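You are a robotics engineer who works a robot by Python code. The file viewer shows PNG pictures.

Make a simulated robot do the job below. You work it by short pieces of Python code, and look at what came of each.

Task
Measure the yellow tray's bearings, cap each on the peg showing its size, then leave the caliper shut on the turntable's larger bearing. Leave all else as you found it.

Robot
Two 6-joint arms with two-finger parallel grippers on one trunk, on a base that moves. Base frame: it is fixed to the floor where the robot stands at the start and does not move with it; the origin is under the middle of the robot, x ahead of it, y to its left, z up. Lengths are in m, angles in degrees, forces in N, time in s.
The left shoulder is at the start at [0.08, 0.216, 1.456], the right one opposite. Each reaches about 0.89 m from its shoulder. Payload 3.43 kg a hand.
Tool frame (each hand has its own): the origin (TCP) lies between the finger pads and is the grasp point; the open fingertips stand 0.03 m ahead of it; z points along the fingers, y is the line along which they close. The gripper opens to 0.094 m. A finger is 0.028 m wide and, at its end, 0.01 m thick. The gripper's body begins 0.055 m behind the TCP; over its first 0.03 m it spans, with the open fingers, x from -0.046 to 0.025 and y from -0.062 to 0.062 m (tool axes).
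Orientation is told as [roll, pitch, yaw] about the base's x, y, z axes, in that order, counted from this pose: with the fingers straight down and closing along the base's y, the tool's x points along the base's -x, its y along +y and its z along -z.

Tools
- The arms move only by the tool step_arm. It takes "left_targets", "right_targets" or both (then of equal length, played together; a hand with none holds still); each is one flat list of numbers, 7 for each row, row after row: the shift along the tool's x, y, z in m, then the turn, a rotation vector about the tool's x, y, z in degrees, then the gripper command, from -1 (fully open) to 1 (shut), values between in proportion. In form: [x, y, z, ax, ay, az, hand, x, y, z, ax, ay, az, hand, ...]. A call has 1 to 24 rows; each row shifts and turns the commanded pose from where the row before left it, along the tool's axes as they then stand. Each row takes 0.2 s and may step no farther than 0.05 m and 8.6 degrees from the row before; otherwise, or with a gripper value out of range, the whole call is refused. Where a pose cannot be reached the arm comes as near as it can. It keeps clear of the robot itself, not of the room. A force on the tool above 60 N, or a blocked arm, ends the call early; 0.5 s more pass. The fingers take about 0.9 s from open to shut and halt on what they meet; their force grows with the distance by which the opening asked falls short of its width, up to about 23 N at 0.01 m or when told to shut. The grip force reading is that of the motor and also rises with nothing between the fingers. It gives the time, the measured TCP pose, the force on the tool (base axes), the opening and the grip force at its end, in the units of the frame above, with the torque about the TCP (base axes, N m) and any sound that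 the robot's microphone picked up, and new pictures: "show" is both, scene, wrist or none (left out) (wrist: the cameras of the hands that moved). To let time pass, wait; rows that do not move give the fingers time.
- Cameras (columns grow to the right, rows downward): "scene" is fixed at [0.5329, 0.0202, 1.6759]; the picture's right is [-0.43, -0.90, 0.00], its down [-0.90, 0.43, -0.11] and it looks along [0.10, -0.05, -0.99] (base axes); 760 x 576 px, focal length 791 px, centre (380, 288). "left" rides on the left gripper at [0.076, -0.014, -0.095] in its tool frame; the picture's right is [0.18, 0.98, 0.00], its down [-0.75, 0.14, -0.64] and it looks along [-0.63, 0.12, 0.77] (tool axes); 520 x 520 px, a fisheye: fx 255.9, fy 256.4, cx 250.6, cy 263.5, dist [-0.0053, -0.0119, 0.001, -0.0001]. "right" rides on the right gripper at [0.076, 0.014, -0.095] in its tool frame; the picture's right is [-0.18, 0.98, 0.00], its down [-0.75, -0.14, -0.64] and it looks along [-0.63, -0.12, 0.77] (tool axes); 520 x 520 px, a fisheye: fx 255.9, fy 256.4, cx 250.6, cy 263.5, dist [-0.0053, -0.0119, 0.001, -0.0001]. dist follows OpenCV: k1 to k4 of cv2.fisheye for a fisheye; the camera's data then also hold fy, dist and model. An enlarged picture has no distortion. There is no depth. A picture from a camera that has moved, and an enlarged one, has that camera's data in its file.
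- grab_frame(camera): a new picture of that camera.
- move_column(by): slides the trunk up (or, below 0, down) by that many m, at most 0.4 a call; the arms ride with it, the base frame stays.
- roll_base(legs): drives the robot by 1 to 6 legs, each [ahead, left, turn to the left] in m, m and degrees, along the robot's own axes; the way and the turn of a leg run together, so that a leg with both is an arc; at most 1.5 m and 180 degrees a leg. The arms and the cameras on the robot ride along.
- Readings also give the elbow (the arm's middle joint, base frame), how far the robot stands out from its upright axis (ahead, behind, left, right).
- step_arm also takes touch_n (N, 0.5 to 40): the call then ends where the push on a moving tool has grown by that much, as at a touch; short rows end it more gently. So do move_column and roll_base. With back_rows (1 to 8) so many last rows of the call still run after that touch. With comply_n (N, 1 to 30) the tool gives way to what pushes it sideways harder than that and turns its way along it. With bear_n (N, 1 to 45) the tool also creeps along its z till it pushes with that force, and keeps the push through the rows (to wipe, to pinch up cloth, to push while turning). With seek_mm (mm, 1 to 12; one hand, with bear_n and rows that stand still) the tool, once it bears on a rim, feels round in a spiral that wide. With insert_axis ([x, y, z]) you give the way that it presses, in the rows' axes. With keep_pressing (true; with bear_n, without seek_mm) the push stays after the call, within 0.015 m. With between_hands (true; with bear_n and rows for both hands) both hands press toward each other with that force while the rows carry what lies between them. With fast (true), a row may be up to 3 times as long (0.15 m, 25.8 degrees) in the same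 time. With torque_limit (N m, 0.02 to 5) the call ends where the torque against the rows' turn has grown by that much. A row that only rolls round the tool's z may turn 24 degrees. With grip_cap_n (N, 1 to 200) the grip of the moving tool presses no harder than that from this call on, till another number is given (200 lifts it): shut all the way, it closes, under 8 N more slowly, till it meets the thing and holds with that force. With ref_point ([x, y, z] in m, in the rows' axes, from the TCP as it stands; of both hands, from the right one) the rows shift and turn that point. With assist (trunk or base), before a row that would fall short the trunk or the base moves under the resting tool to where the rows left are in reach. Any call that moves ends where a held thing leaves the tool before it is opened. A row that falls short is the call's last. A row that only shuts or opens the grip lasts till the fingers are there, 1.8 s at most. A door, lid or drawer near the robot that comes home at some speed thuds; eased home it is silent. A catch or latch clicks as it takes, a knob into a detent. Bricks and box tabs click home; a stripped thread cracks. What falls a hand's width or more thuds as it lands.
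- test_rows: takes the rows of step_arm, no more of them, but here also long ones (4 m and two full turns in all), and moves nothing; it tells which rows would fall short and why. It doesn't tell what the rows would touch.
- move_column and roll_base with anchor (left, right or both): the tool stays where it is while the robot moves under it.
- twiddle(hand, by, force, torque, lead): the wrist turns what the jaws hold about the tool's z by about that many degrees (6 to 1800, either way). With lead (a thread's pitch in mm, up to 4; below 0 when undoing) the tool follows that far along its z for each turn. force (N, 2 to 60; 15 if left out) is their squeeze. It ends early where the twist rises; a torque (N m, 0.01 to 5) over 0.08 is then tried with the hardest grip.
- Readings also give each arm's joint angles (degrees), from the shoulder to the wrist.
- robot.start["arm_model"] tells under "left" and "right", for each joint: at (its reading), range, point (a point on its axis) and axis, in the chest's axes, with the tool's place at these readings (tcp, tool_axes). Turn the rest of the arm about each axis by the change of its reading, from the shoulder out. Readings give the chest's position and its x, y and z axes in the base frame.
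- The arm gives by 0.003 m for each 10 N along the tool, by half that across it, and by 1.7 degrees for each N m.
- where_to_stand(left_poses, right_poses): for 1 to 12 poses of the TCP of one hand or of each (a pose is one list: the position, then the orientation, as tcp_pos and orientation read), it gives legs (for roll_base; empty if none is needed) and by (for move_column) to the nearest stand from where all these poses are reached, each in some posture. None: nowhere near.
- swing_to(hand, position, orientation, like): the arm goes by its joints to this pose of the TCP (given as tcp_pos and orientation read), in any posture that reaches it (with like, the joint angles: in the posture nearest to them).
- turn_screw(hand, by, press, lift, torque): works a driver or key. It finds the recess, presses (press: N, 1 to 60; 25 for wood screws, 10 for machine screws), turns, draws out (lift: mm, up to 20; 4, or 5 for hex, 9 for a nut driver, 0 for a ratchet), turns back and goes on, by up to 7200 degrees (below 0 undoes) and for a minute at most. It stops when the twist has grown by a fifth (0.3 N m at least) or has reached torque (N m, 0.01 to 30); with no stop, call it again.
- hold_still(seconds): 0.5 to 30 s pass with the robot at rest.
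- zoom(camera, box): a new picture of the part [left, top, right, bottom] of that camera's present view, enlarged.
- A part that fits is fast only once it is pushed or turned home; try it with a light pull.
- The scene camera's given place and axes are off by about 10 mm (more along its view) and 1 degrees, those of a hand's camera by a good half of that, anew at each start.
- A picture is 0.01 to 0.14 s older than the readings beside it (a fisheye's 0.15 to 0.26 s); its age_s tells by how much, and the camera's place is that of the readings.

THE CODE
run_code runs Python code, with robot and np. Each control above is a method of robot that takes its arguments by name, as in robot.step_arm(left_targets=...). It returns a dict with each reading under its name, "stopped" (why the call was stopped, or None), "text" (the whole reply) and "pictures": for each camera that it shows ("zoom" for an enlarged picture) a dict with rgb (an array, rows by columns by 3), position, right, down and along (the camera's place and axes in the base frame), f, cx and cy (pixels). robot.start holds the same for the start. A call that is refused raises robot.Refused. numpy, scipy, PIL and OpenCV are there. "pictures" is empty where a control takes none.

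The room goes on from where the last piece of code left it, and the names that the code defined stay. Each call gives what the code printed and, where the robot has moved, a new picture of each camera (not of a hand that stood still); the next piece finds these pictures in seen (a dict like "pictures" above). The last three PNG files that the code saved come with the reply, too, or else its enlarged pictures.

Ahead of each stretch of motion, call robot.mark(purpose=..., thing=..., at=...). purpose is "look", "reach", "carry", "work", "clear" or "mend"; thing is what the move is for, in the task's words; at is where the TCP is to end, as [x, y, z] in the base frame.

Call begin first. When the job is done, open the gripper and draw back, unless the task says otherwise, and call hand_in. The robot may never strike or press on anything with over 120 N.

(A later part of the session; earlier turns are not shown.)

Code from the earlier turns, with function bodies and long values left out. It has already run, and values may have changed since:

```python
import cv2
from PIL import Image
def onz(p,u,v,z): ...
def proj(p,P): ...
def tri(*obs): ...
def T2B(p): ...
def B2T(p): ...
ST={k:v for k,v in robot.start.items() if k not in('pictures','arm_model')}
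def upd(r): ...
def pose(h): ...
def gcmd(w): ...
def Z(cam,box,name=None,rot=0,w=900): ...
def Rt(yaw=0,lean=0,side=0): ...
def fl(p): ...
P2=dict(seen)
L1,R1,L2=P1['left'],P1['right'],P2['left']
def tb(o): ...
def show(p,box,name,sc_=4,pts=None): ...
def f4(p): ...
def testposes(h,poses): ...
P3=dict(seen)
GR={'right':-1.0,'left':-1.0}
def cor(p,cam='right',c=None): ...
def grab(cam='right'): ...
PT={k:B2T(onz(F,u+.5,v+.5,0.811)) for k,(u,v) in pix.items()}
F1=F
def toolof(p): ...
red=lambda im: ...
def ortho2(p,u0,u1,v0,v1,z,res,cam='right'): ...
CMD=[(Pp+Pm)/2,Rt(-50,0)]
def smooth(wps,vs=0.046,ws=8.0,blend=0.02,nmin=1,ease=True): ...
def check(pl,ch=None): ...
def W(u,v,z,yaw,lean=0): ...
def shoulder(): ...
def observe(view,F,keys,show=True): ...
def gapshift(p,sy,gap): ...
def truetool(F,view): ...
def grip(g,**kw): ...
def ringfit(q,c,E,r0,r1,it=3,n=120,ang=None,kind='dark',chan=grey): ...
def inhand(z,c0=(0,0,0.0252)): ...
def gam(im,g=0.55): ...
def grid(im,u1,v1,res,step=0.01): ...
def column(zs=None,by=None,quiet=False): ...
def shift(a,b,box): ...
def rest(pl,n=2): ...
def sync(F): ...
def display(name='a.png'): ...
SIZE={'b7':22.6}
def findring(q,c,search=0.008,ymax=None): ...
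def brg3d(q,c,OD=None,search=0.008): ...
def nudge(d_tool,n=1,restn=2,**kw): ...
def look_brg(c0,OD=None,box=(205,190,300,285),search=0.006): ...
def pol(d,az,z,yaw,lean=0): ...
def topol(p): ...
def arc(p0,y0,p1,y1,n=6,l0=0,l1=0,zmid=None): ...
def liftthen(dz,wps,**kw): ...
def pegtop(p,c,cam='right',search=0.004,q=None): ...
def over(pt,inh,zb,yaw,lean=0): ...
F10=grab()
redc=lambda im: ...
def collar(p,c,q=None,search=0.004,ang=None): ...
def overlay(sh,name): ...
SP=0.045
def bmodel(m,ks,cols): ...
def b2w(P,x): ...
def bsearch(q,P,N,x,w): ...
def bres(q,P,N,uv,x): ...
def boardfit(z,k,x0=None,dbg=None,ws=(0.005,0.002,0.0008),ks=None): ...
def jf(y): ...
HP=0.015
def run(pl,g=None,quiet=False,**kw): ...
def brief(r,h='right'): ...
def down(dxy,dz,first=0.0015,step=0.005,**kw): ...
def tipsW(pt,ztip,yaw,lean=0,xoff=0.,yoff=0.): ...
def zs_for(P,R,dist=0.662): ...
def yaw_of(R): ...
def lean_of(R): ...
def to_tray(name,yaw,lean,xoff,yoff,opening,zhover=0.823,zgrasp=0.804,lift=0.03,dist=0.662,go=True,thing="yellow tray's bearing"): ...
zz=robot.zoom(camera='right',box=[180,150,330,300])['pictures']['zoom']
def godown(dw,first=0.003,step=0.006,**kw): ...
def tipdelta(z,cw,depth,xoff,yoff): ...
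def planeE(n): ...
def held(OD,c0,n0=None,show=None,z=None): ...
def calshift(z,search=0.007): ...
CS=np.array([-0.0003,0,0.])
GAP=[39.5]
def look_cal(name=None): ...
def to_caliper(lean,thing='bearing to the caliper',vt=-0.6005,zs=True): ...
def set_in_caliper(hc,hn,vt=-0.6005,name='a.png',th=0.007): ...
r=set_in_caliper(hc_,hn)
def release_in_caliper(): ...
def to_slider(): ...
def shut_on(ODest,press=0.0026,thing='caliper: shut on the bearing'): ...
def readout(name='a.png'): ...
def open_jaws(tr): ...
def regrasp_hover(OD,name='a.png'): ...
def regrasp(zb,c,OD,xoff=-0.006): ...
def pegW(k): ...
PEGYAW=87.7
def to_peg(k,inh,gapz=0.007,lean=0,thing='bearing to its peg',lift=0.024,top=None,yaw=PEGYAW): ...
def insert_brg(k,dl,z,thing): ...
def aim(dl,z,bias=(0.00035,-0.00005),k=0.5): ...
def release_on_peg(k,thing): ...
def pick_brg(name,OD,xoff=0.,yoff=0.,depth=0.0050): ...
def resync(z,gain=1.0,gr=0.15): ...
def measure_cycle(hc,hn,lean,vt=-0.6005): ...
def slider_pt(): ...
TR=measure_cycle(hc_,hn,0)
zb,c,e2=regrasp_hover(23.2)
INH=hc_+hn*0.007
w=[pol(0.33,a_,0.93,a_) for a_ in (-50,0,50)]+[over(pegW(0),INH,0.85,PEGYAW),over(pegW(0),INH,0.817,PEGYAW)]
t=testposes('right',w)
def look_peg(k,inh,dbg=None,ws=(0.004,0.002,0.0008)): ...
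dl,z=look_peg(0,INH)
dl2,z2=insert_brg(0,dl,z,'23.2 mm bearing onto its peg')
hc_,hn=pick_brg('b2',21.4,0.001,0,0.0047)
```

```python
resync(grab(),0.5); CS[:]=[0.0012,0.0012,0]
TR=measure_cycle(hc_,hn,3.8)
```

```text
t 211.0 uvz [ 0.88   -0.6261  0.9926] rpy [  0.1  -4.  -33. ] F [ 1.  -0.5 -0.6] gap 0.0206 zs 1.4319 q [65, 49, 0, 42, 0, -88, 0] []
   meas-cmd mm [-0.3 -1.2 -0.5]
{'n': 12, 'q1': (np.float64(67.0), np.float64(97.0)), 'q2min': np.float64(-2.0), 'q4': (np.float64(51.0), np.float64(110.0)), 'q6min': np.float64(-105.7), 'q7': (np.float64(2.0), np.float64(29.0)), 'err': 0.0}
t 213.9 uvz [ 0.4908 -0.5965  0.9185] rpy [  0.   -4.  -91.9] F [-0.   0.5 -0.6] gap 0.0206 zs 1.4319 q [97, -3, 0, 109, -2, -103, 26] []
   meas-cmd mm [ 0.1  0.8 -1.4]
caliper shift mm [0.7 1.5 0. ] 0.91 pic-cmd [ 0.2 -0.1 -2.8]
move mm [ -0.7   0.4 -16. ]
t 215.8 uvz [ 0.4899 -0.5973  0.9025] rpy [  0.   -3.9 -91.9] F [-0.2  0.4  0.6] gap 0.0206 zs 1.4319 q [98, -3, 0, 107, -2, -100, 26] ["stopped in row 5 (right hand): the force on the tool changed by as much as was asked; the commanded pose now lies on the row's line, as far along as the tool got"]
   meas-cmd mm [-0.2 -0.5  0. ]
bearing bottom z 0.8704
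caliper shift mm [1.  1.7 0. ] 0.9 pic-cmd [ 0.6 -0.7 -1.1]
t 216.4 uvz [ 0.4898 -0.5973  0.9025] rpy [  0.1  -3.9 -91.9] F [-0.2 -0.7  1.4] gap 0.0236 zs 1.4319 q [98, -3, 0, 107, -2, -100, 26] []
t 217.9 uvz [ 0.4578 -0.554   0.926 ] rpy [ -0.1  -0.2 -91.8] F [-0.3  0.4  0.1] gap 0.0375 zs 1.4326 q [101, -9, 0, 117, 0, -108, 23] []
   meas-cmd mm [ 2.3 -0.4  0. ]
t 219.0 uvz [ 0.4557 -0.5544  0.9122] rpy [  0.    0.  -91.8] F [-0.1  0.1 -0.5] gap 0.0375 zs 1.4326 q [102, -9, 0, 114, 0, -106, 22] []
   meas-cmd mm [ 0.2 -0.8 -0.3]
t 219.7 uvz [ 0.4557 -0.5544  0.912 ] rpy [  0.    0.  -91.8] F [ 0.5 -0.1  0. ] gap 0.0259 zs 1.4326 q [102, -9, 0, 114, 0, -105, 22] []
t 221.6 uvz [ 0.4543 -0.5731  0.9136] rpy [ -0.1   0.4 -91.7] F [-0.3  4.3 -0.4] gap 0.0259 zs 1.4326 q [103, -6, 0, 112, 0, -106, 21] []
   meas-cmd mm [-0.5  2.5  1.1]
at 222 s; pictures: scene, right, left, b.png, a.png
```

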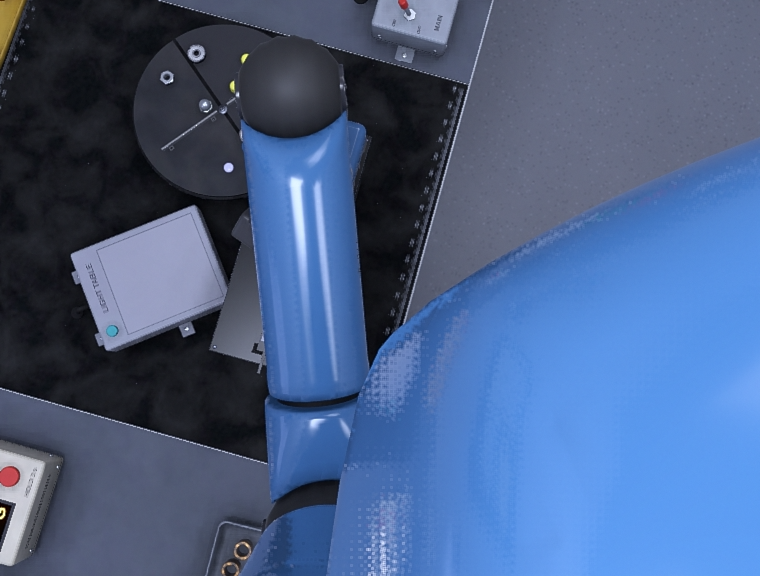

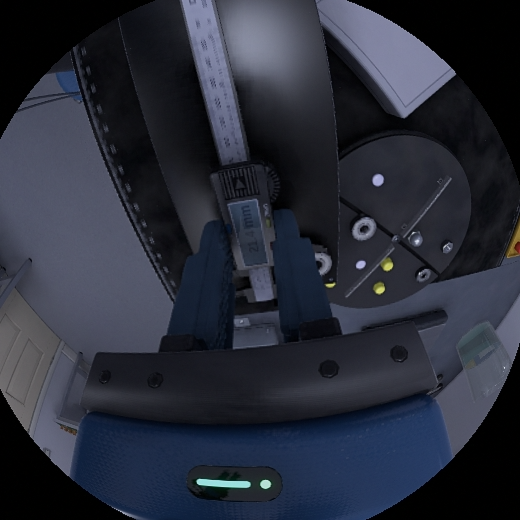

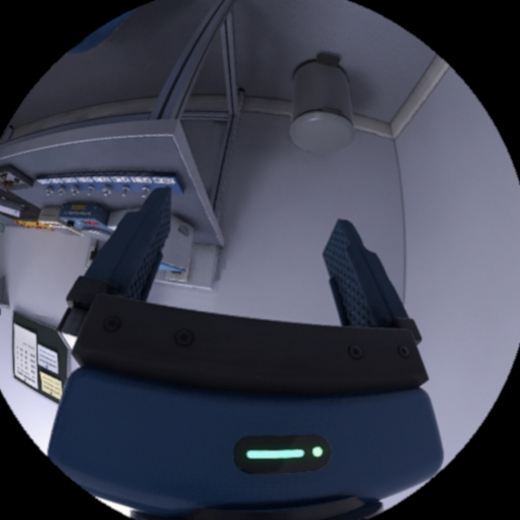

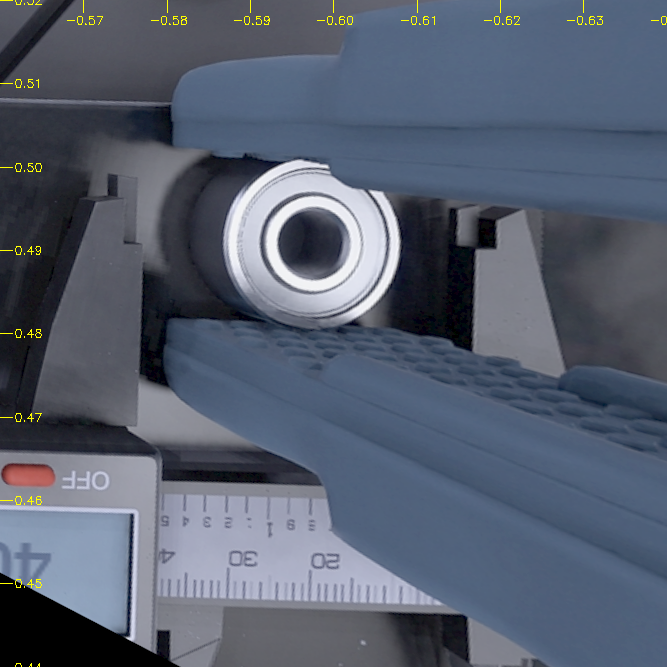

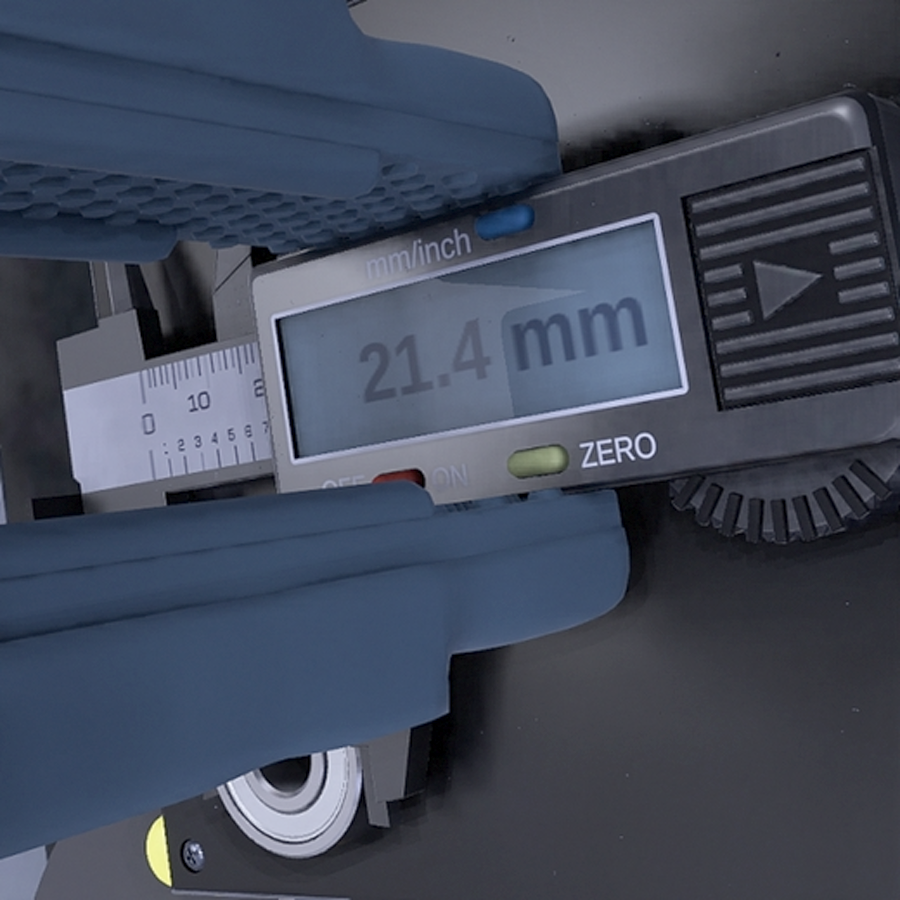

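```python
SIZE['b2']=21.4
R3=cor(P3['right'])
print('panel top corner',tb(tri((R3,395,44),(cor(F10),121,264))))
print('green button',tb(tri((R3,423.5,83.5),(cor(F10),104,331))))
print('knob',tb(tri((R3,470,174),(P2['left'],243,199))))
for z_ in (0.90,0.93,0.95): print(z_,[B2T(onz(R3,u,v,z_))[:2] for u,v in [(432,102),(497,186),(445,237),(364,190)]])
print([B2T(onz(R3,u,v,0.80))[:2] for u,v in [(330,141),(375,65)]])
show(P3['right'],(300,20,520,260),'a.png',4)
Z('left',[95,180,215,290],'b.png',180)
```

```text
panel top corner (array([0.6161, 0.1076, 0.8094]), [0.0035, 0.0035])
green button (array([0.6445, 0.1435, 0.8558]), [0.0004, 0.0004])
knob (array([0.692 , 0.2027, 0.9404]), [0.0026, 0.0026])
0.9 [array([0.6628, 0.1322]), array([0.6703, 0.3391]), array([0.7992, 0.3261]), array([0.7941, 0.1266])]
0.93 [array([0.6676, 0.1067]), array([0.674 , 0.2855]), array([0.7855, 0.2743]), array([0.781 , 0.1019])]
0.95 [array([0.6707, 0.0897]), array([0.6765, 0.2498]), array([0.7763, 0.2398]), array([0.7724, 0.0854])]
[array([0.7876, 0.1086]), array([0.6578, 0.1077])]
at 222 s; pictures: a.png, b.png
```

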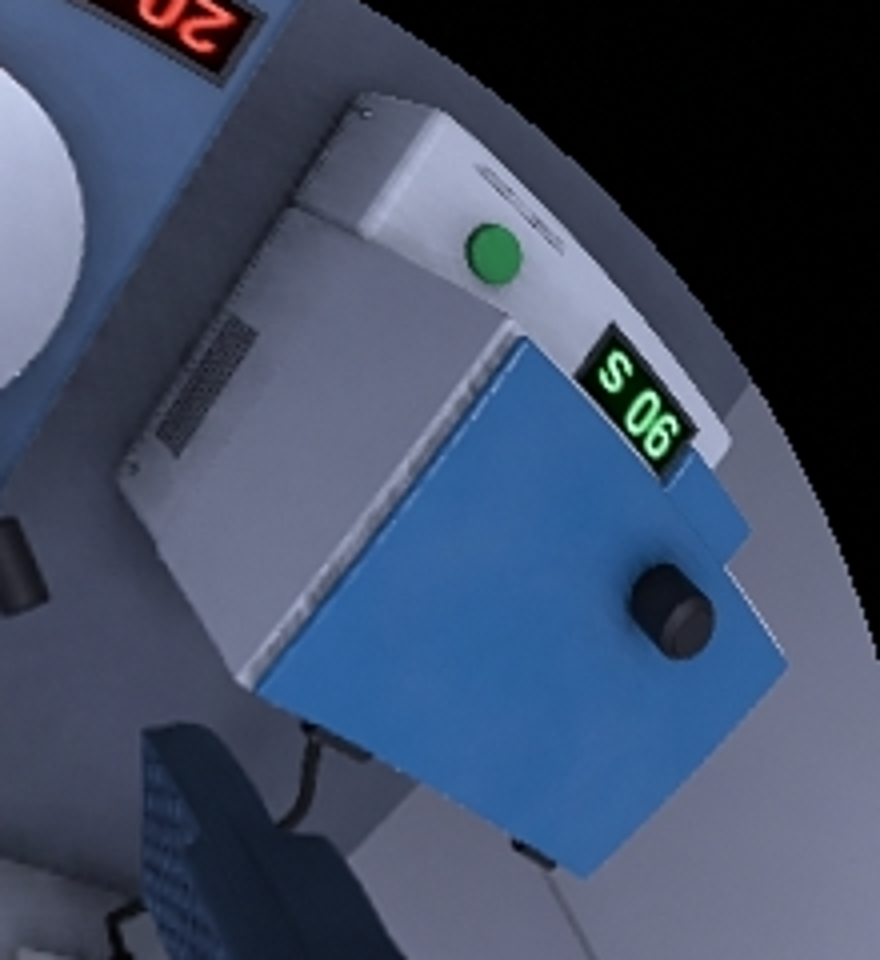

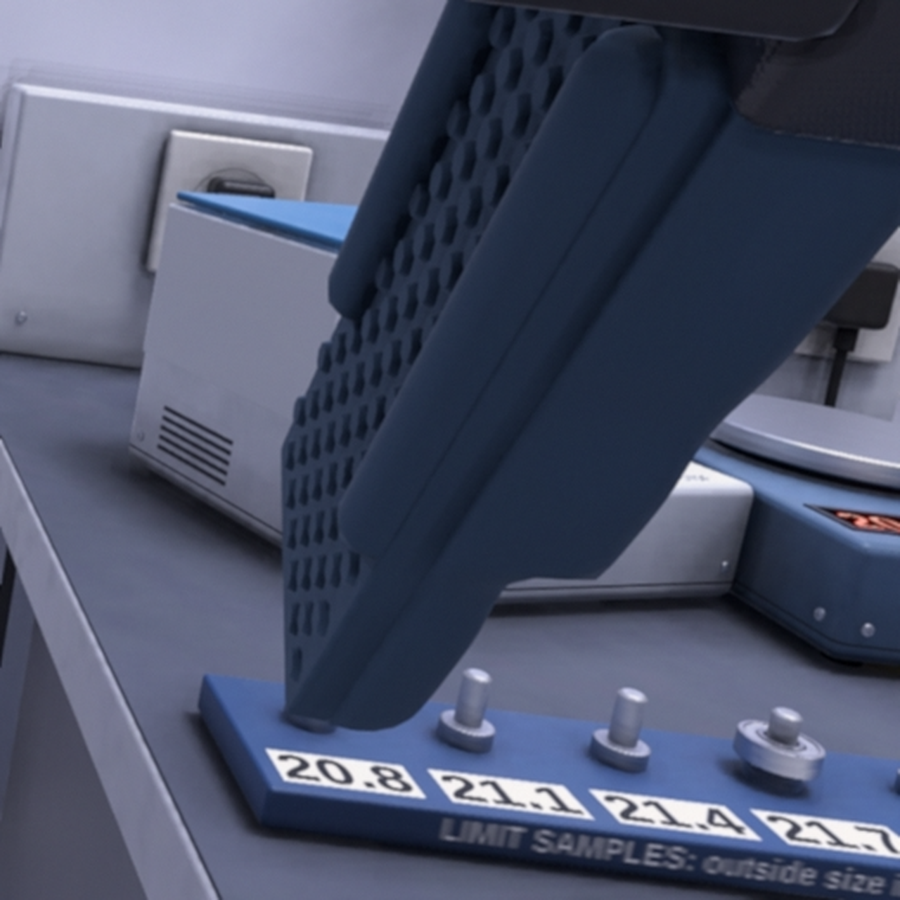

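```python
GATE=np.array([0.555,0.035,0.925])
def to_peg(k,inh,gapz=0.007,lean=0,thing='bearing to its peg',lift=0.024,top=None,yaw=PEGYAW,dist=0.664,seat=None):
    pt=pegW(k); zt=pt[2]+HP if top is None else top
    Pe,Re=over(pt,inh,pt[2] if seat is None else seat,yaw,lean)
    by=min(0,zs_for(Pe,Re,dist)-ST['chest position'][2]); by=0 if by>-0.004 else min(by,-0.03)
    robot.mark(purpose='carry',thing=thing,at=fl(Pe))
    p=B2T(CMD[0]); p0=np.array([p[0],p[1],p[2]+lift+0.003]); y0=yaw_of(CMD[1]); l0=lean_of(CMD[1])
    Pa,Ra=over(pt+[0.004,-0.004,0],inh,zt+0.03,yaw,lean) if by==0 else over(pt,inh,zt+gapz-by,yaw,lean)
    if k>=3: wps=arc(p0,y0,GATE,min(yaw,62),n=7,l0=l0,l1=lean,zmid=0.925)+[(Pa,Ra)]
    else: wps=arc(p0,y0,B2T(Pa),yaw,n=8,l0=l0,l1=lean,zmid=0.925)
    pl=liftthen(lift,wps,blend=0.015,ws=8.3) if lift else smooth(wps,blend=0.015,ws=8.3)
    if by==0: pl+=[over(pt,inh,zt+gapz+0.008,yaw,lean),over(pt,inh,zt+gapz,yaw,lean)]
    ck=check(pl); print(ck,'column',round(by,3))
    if ck['err']>1 or ck['q6min']<-113.5: raise Exception('out of reach')
    if by==0: pl=rest(pl)
    if len(pl)>24:
        n=4 if by==0 else len(pl)-24
        if len(pl)-n>24: run(pl[:2],quiet=True); pl=pl[2:]
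        run(pl[:-n],quiet=True); r=run(pl[-n:])
    else: r=run(pl)
    if by<0: column(by=by); upd(robot.hold_still(seconds=0.5))
    return r
def to_tray(name,yaw,lean,xoff,yoff,opening,zhover=0.823,zgrasp=0.804,lift=0.03,dist=0.662,go=True,thing="yellow tray's bearing",side=0):
    Rg=Rt(yaw,lean,side); Pg=T2B([PT[name][0],PT[name][1],zgrasp])-Rg@np.array([xoff,yoff,0.03])
    zs=zs_for(Pg,Rg,dist); by=min(0,zs-ST['chest position'][2])
    Ph=Pg+np.array([0,0,zhover-zgrasp-by])
    p=B2T(CMD[0]); p0=np.array([p[0],p[1],max(p[2]+lift+0.02,0.915)]); y0=yaw_of(CMD[1]); l0=lean_of(CMD[1]); wps=[]
    if p[1]>0.1: y0=min(y0,62); wps=[W(*GATE,y0,l0)]; p0=GATE
    wps+=arc(p0,y0,B2T(Ph),yaw,n=8,l0=l0,l1=lean,zmid=min(0.93,B2T(Ph)[2])); wps[-1]=(Ph,Rg)
    pl=liftthen(lift,wps,blend=0.015,ws=8.3); ck=check(pl); print('zs',round(zs,3),ck)
    if not go or ck['err']>1 or ck['q6min']<-113.5: raise Exception('not run')
    robot.mark(purpose='reach',thing=thing,at=fl(Pg))
    g0=GR['right']; gs=[g0]*3+[gcmd(opening)]*(len(pl)-3)
    if len(pl)>24: run(pl[:2],gs[:2],quiet=True); pl=pl[2:]; gs=gs[2:]
    r=run(pl,gs)
    if r['stopped']: raise Exception('stopped')
    if by<-0.003: column(by=by)
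    upd(robot.hold_still(seconds=0.5))
def unload(OD,k,tr):
    global INH,hc_,hn
    open_jaws(tr)
    zb,c,e2=regrasp_hover(OD)
    assert e2<0.00004
    hc_,hn=regrasp(zb,c,OD,-0.0052)
    INH=hc_+hn*0.007
    assert abs(hn[0])<0.02 and abs(hc_[0])<0.01
    to_peg(k,INH,thing=f'{OD} mm bearing to its peg')
    dl,z=look_peg(k,INH)
    assert np.hypot(*dl[:2])<0.005 and 0.002<dl[2]<0.015
    dl2,z2=insert_brg(k,dl,z,f'{OD} mm bearing onto its peg')
    Z('right',[205,140,345,280],'a.png',w=700)
    return dl2
dl2=unload(21.4,5,TR+0.0005)
```

```text
t 222.7 uvz [ 0.4541 -0.5545  0.9138] rpy [  0.   -0.2 -91.9] F [-0.8 -1.4 -0.2] gap 0.0259 zs 1.4326 q [102, -9, 0, 115, 0, -106, 22] []
   meas-cmd mm [-1.5 -1.4  1.3]
t 223.5 uvz [ 0.4542 -0.5543  0.9134] rpy [ -0.1   0.  -91.8] F [-0.6 -0.4  1. ] gap 0.0329 zs 1.4326 q [102, -9, 0, 115, 0, -106, 22] []
t 225.4 uvz [ 0.4875 -0.6005  0.9185] rpy [ -0.2   0.  -91.8] F [-0.4  0.3 -0.7] gap 0.026 zs 1.4326 q [99, 0, 0, 107, 0, -106, 24] []
   meas-cmd mm [-2.   0.2  0.5]
caliper shift mm [-0.6  0.5  0. ] 0.9 pic-cmd [-2.3 -1.4 -0.4]
bearing [ 0.4892 -0.6084  0.8768] groove 9.123 0.004 from beam 29.4 from jaw 10.1
move mm [  2.4  -1.1 -16. ]
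t 226.8 uvz [ 0.4908 -0.6017  0.9038] rpy [ -0.2   0.  -91.8] F [0.7 0.6 1. ] gap 0.026 zs 1.4326 q [99, 0, 0, 104, 0, -104, 25] []
   meas-cmd mm [-0.5  0.3  1.8]
t 227.6 uvz [ 0.4903 -0.6016  0.9036] rpy [ -0.2   0.  -91.8] F [ 0.5  0.2 -0.2] gap 0.0207 zs 1.4326 q [99, 0, 0, 104, 0, -104, 25] []
held mm [-5.3  -0.04 24.93] tilt deg [0.1 0.4] err 0.016 | with expected tilt [-5.27 -0.04 24.88] [-0.  0.] 0.016
{'n': 28, 'q1': (np.float64(-42.0), np.float64(98.0)), 'q2min': np.float64(-0.0), 'q4': (np.float64(65.0), np.float64(108.0)), 'q6min': np.float64(-108.0), 'q7': (np.float64(-14.0), np.float64(25.0)), 'err': 0.0} column 0
t 235.0 uvz [0.488  0.2009 0.8756] rpy [-0.1  0.  87.6] F [ 0.6 -0.1  0.2] gap 0.0206 zs 1.4326 q [-42, 24, 0, 66, 0, -90, -13] []
   meas-cmd mm [-1.4 -2.6  2.7]
peg-held mm [-1.68 -2.67  8.57] fit 0.1 245 board shift [0.5 0.6 0.2] [ 0.28  0.02 -0.2 ] pic-cmd [ 1.2  2.3 -1.7]
aim mm [-1.07 -1.74] e [ 1.9  1.8 -2.2]
t 236.8 uvz [0.4898 0.2031 0.8529] rpy [-0.2  0.  87.6] F [2.  1.1 0.5] gap 0.0206 zs 1.4325 q [-42, 25, 0, 60, 0, -85, -13] []
   meas-cmd mm [-1.3 -1.4  3. ]
peg-held mm [  0.57  -0.16 -14.61] fit 0.1 199 board shift [ 0.7  0.5 -0.7] [ 0.21  0.01 -0.2 ] pic-cmd [ 0.1  1.3 -0.8]
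at 237 s; pictures: scene, right, d.png, b.png, a.png
```

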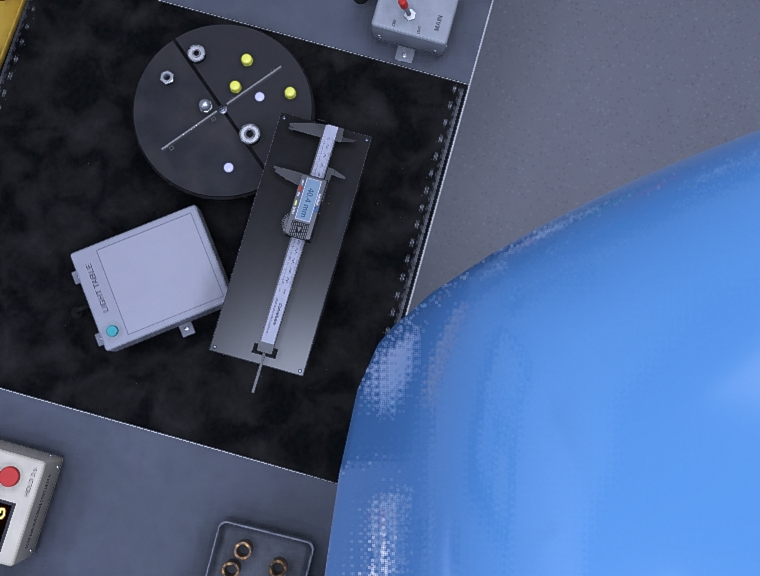

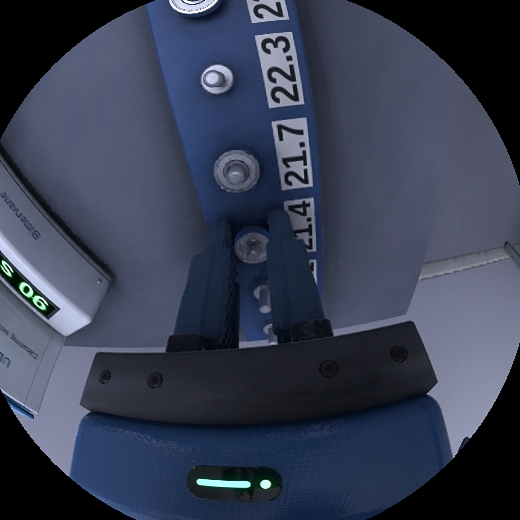

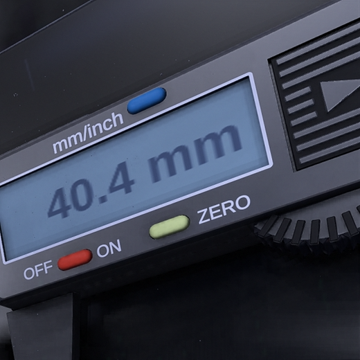

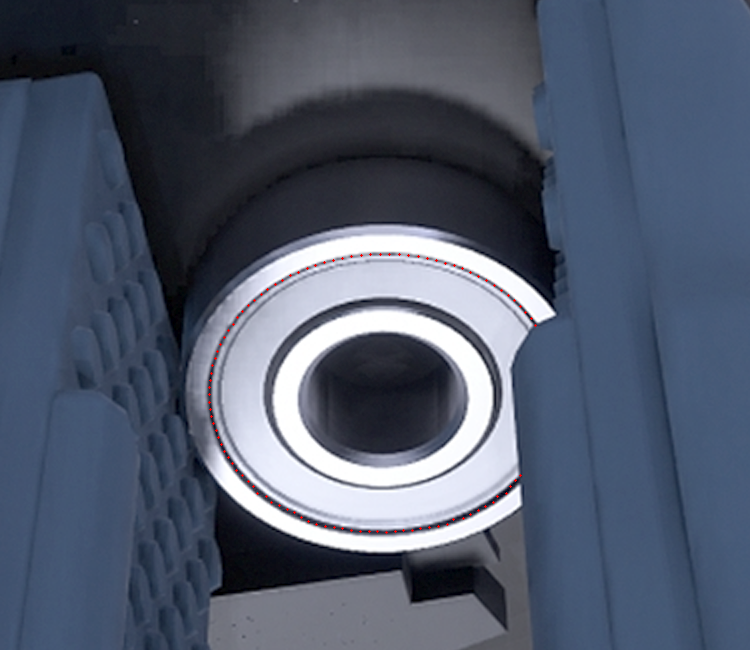

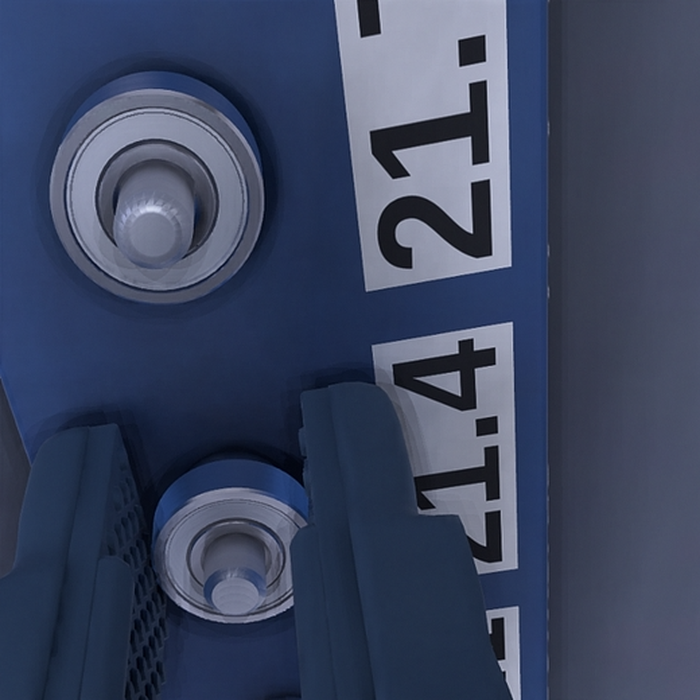

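```python
GAP[0]=40.4
release_on_peg(5,'21.4 mm bearing on its peg')
to_tray('b5',-93,0,-0.001,0,0.029,zhover=0.827,dist=0.665,side=3)
zz=robot.zoom(camera='right',box=[170,150,340,320])['pictures']['zoom']
Image.fromarray(grid(ortho2(zz,0.89,1.01,-0.61,-0.50,0.809,0.00012),1.01,-0.50,0.00012)).save('a.png'); print(B2T(toolof(zz)[0]))
```

```text
t 238.5 uvz [0.4903 0.2048 0.8511] rpy [-0.2  0.  87.6] F [ 0.3 -0.5  0. ] gap 0.0277 zs 1.4325 q [-42, 25, 0, 60, 0, -85, -13] []
zs 1.252 {'n': 27, 'q1': (np.float64(-42.0), np.float64(57.0)), 'q2min': np.float64(4.0), 'q4': (np.float64(44.0), np.float64(103.0)), 'q6min': np.float64(-108.8), 'q7': (np.float64(-14.0), np.float64(68.0)), 'err': 0.0}
t 243.3 uvz [ 0.8737 -0.202   0.9924] rpy [  0.4   0.  -30.2] F [-0.6 -0.1  0. ] gap 0.0291 zs 1.4328 q [24, 30, 0, 77, 0, -107, 39] ['the right wrist leant on something, up to 30 N', 'stopped in row 18 (right hand): the arm was blocked (hand on something outside); the commanded pose is now the measured one']
   meas-cmd mm [0. 0. 0.]
Traceback (most recent call last):
  File "code88", line 4, in <module>
    to_tray('b5',-93,0,-0.001,0,0.029,zhover=0.827,dist=0.665,side=3)
    ~~~~~~~^^^^^^^^^^^^^^^^^^^^^^^^^^^^^^^^^^^^^^^^^^^^^^^^^^^^^^^^^^
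  File "code87", line 37, in to_tray
    if r['stopped']: raise Exception('stopped')
                     ^^^^^^^^^^^^^^^^^^^^^^^^^^
Exception: stopped
at 243 s; pictures: scene, right
```

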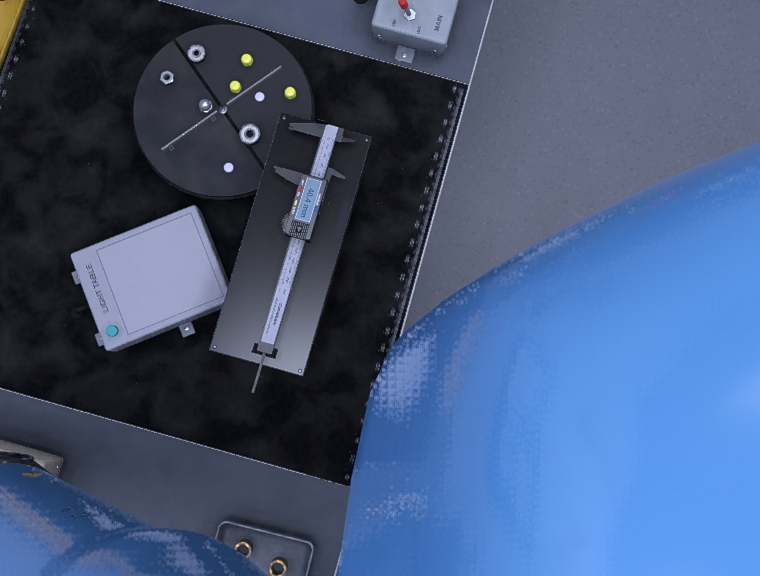

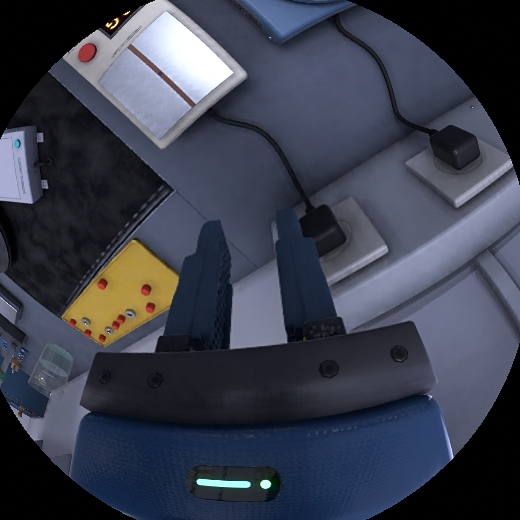

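```python
print(r['text'] if False else ST['text'])
Lf=grab('left'); Image.fromarray(cv2.resize(np.rot90(Lf['rgb'],2).copy(),(1040,1040),interpolation=cv2.INTER_CUBIC)).save('a.png')
Pw=pose('right')[0]+np.array([0,0,0.2]); print(proj(Lf,Pw),proj(Lf,pose('right')[0]))
Z('left',[40,260,180,400],'b.png',180)
Z('right',[380,230,520,450],'c.png',180)
```

```text
time_s: 243.3
left_tcp_pos: [-0.2275, 0.4746, 0.9812]
left_orientation: [-0.2, -40.3, 39.0]
left_wrist_force: [-0.3, 0.5, 0.5]
left_torque: [0.0, 0.01, -0.01]
left_finger_gap: 0.0938
left_gripper_force: 0.0
left_joint angles: [64.2, 10.9, 0.0, 95.4, 42.3, -112.9, -91.5]
left_elbow: [-0.0687, 0.2135, 1.0883]
right_tcp_pos: [0.7235, 0.5299, 0.9924]
right_orientation: [0.4, 0.0, 19.0]
right_wrist_force: [-0.3, -0.5, 0.0]
right_torque: [0.01, -0.03, -0.03]
right_finger_gap: 0.0291
right_gripper_force: 0.0
right_joint angles: [23.6, 30.1, 0.0, 77.4, 0.3, -107.3, 38.6]
right_elbow: [0.5547, 0.2629, 1.1372]
right joints allow a turn about the tool's z of: [130.0, -210.0]
the right wrist leant on something, up to 30 N
trunk travel left (down, up): [-0.764, 0.076]
robot x, y, heading: [0.2092, 0.0379, 81.1]
stands out: [0.618, 0.375, 0.658, 0.476]
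chest position: [0.2144, 0.0397, 1.4328]
chest axes: [[0.1547, 0.988, 0.0003], [-0.988, 0.1547, -0.0007], [-0.0007, -0.0002, 1.0]]
stops so far: 2
stopped in row 18 (right hand): the arm was blocked (hand on something outside); the commanded pose is now the measured one
[ 71.6163 329.6289] [ 77.8145 278.1015]
at 243 s; pictures: a.png, b.png, c.png
```

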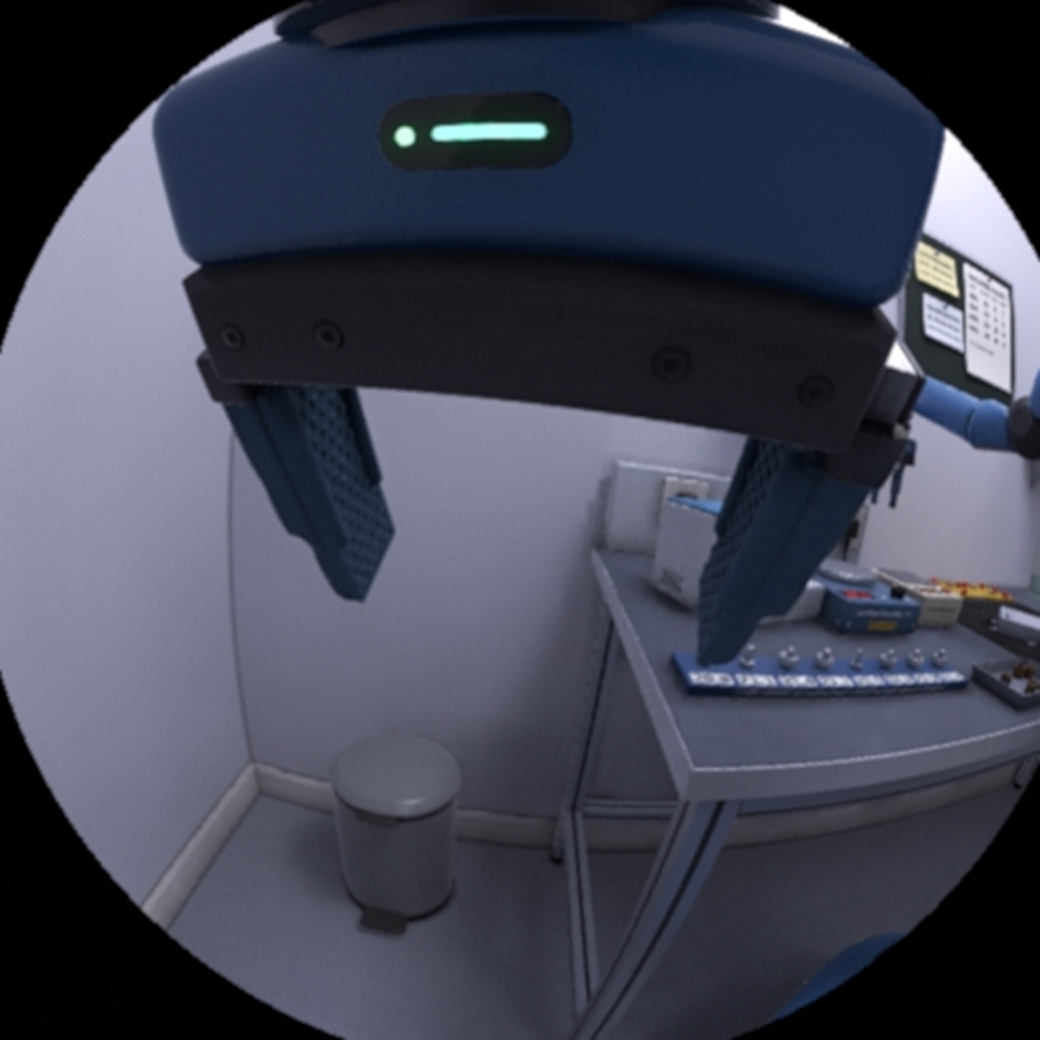

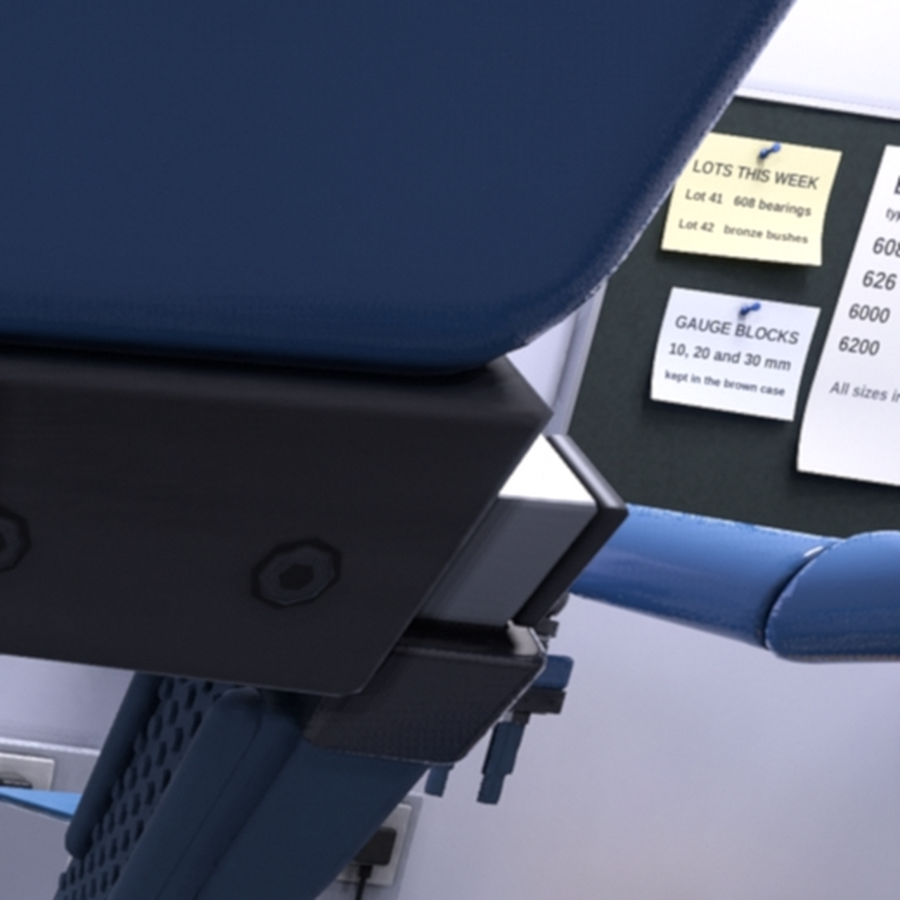

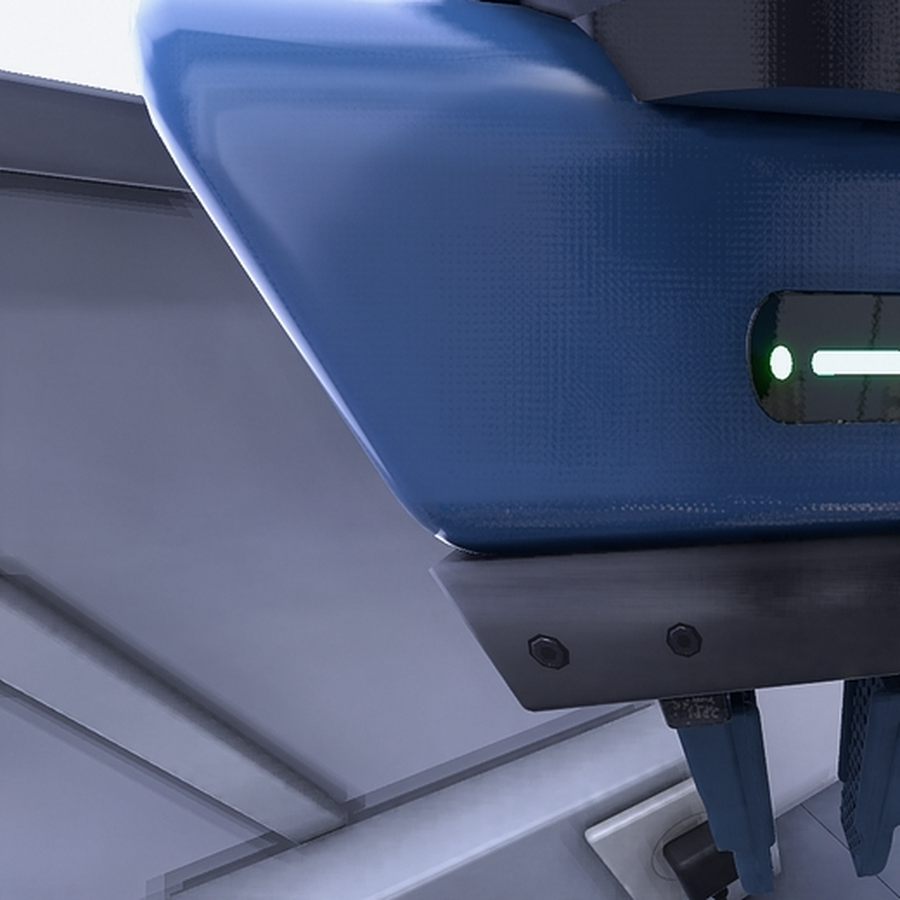

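```python
def big(p,box,s,rot=True):
    im=cv2.resize(p['rgb'][box[1]:box[3],box[0]:box[2]],None,fx=s,fy=s,interpolation=cv2.INTER_CUBIC); return gam(im,0.8)
Image.fromarray(np.hstack([big(L2,(0,150,140,400),4),big(P3['right'],(0,270,140,520),4)])).save('a.png')
Image.fromarray(np.hstack([big(F1,(380,270,520,520),4),big(L1,(380,270,520,520),4)])).save('b.png')
zsill=Z('right',[300,380,520,520],'c.png',180)
```

```text
at 243 s; pictures: a.png, b.png, c.png
```

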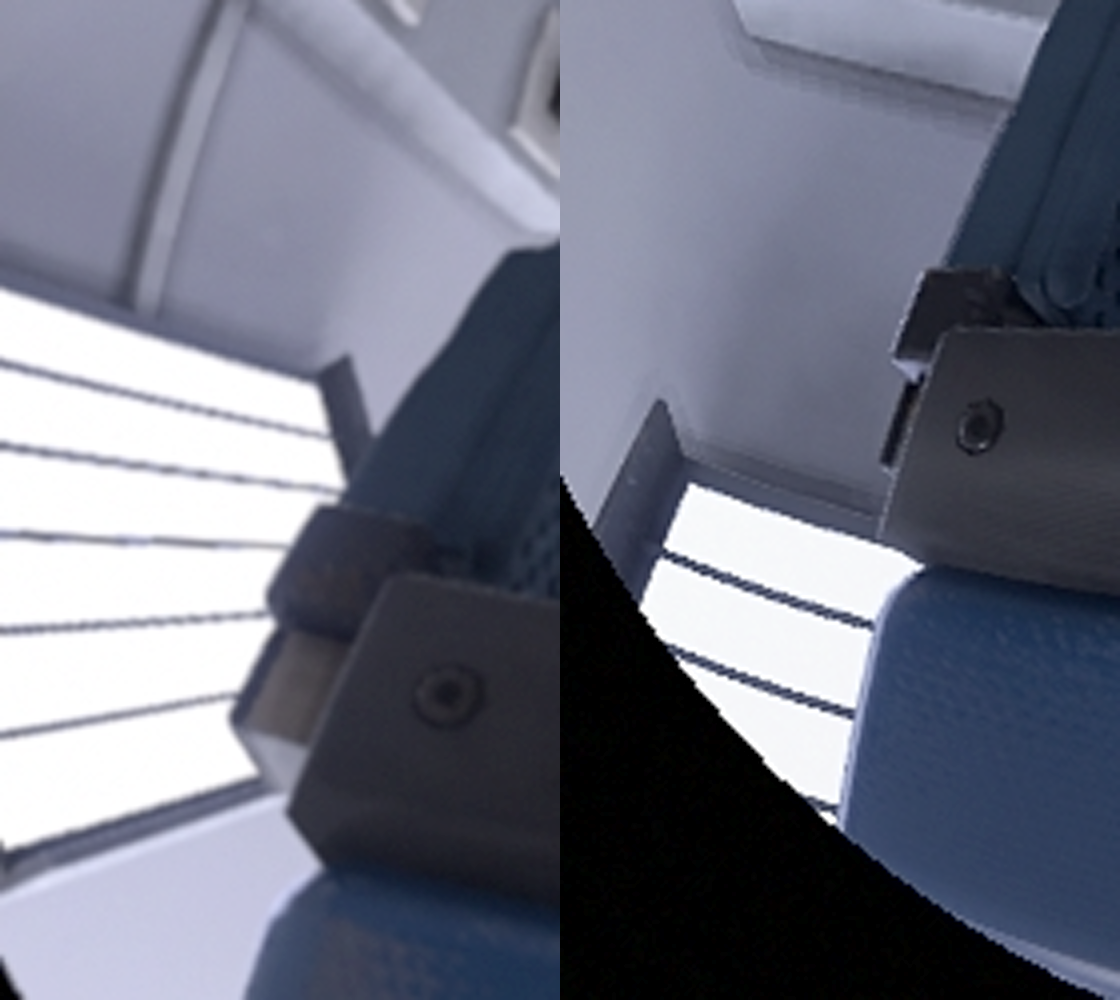

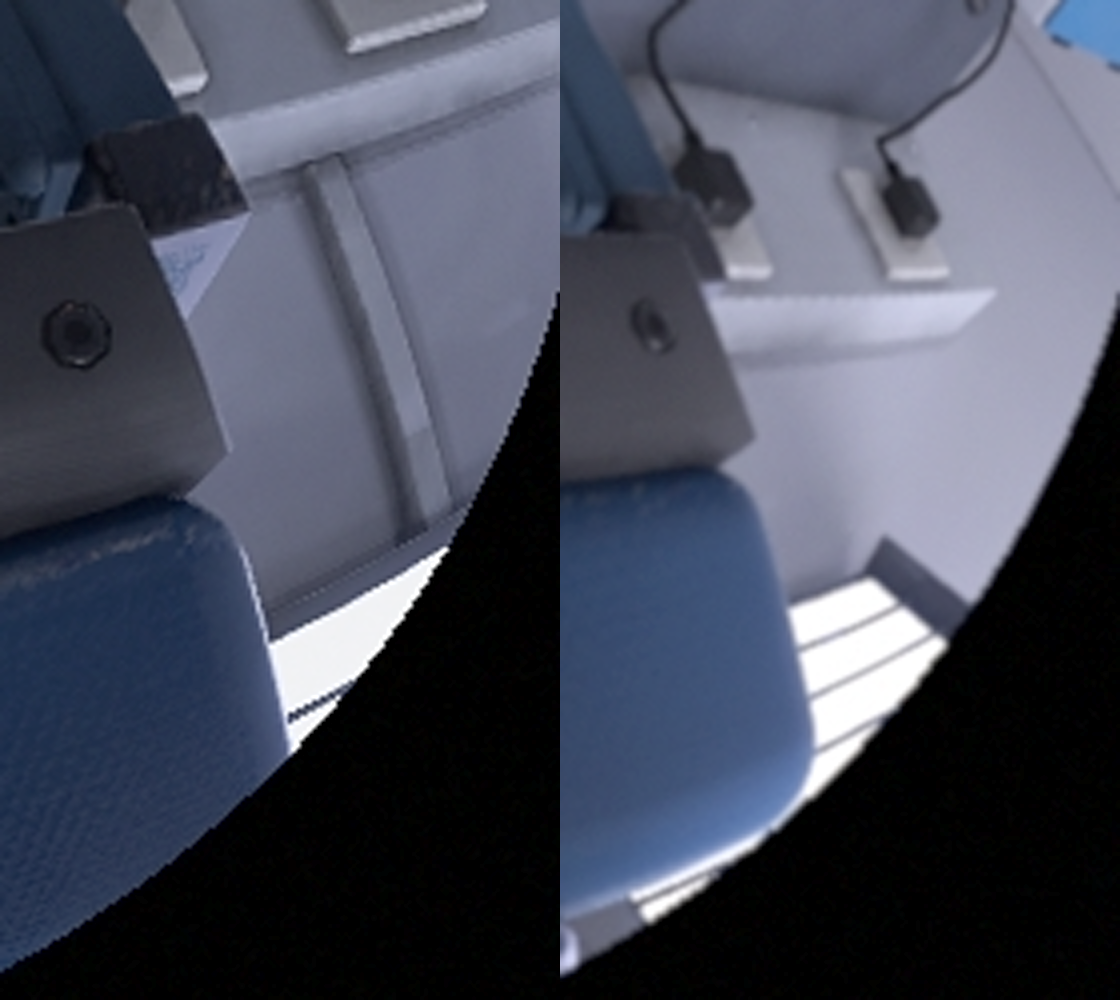

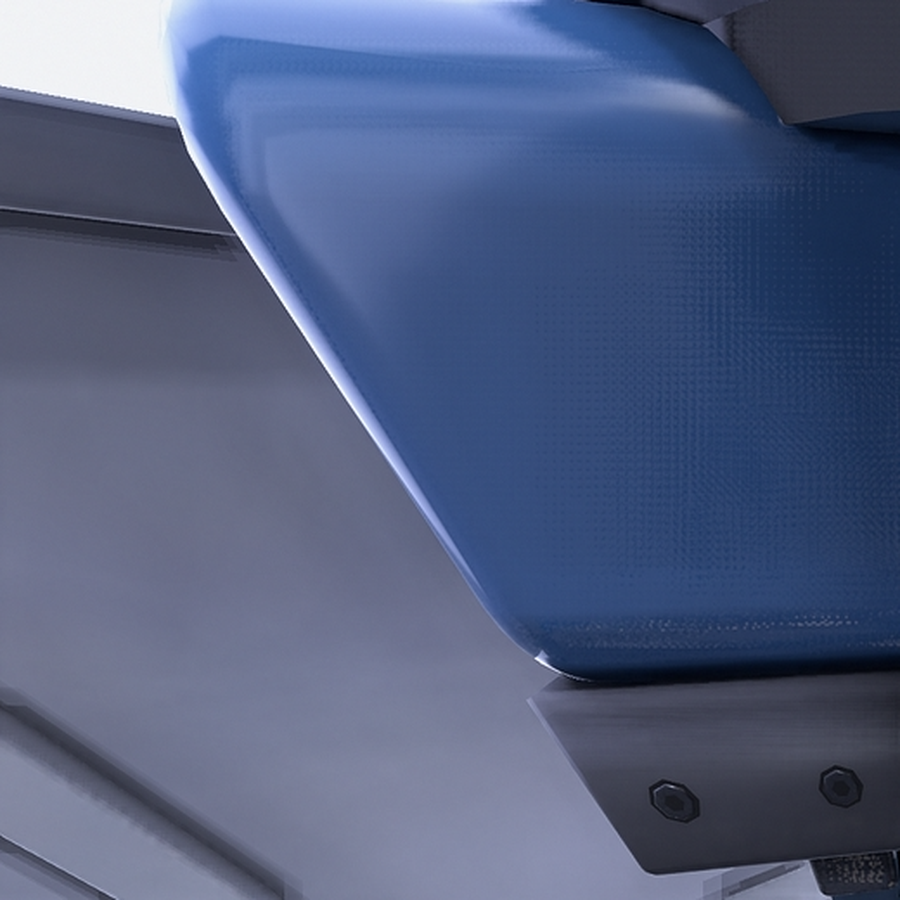

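```python
import inspect
pr=grab('right'); pl_=grab('left'); ps_=grab('scene')
Image.fromarray(pr['rgb']).resize((1040,1040),Image.LANCZOS).save('a.png')
Image.fromarray(pl_['rgb']).rotate(180).resize((1040,1040),Image.LANCZOS).save('b.png')
Image.fromarray(ps_['rgb']).save('c.png')
```

```text
at 243 s; pictures: a.png, b.png, c.png
```

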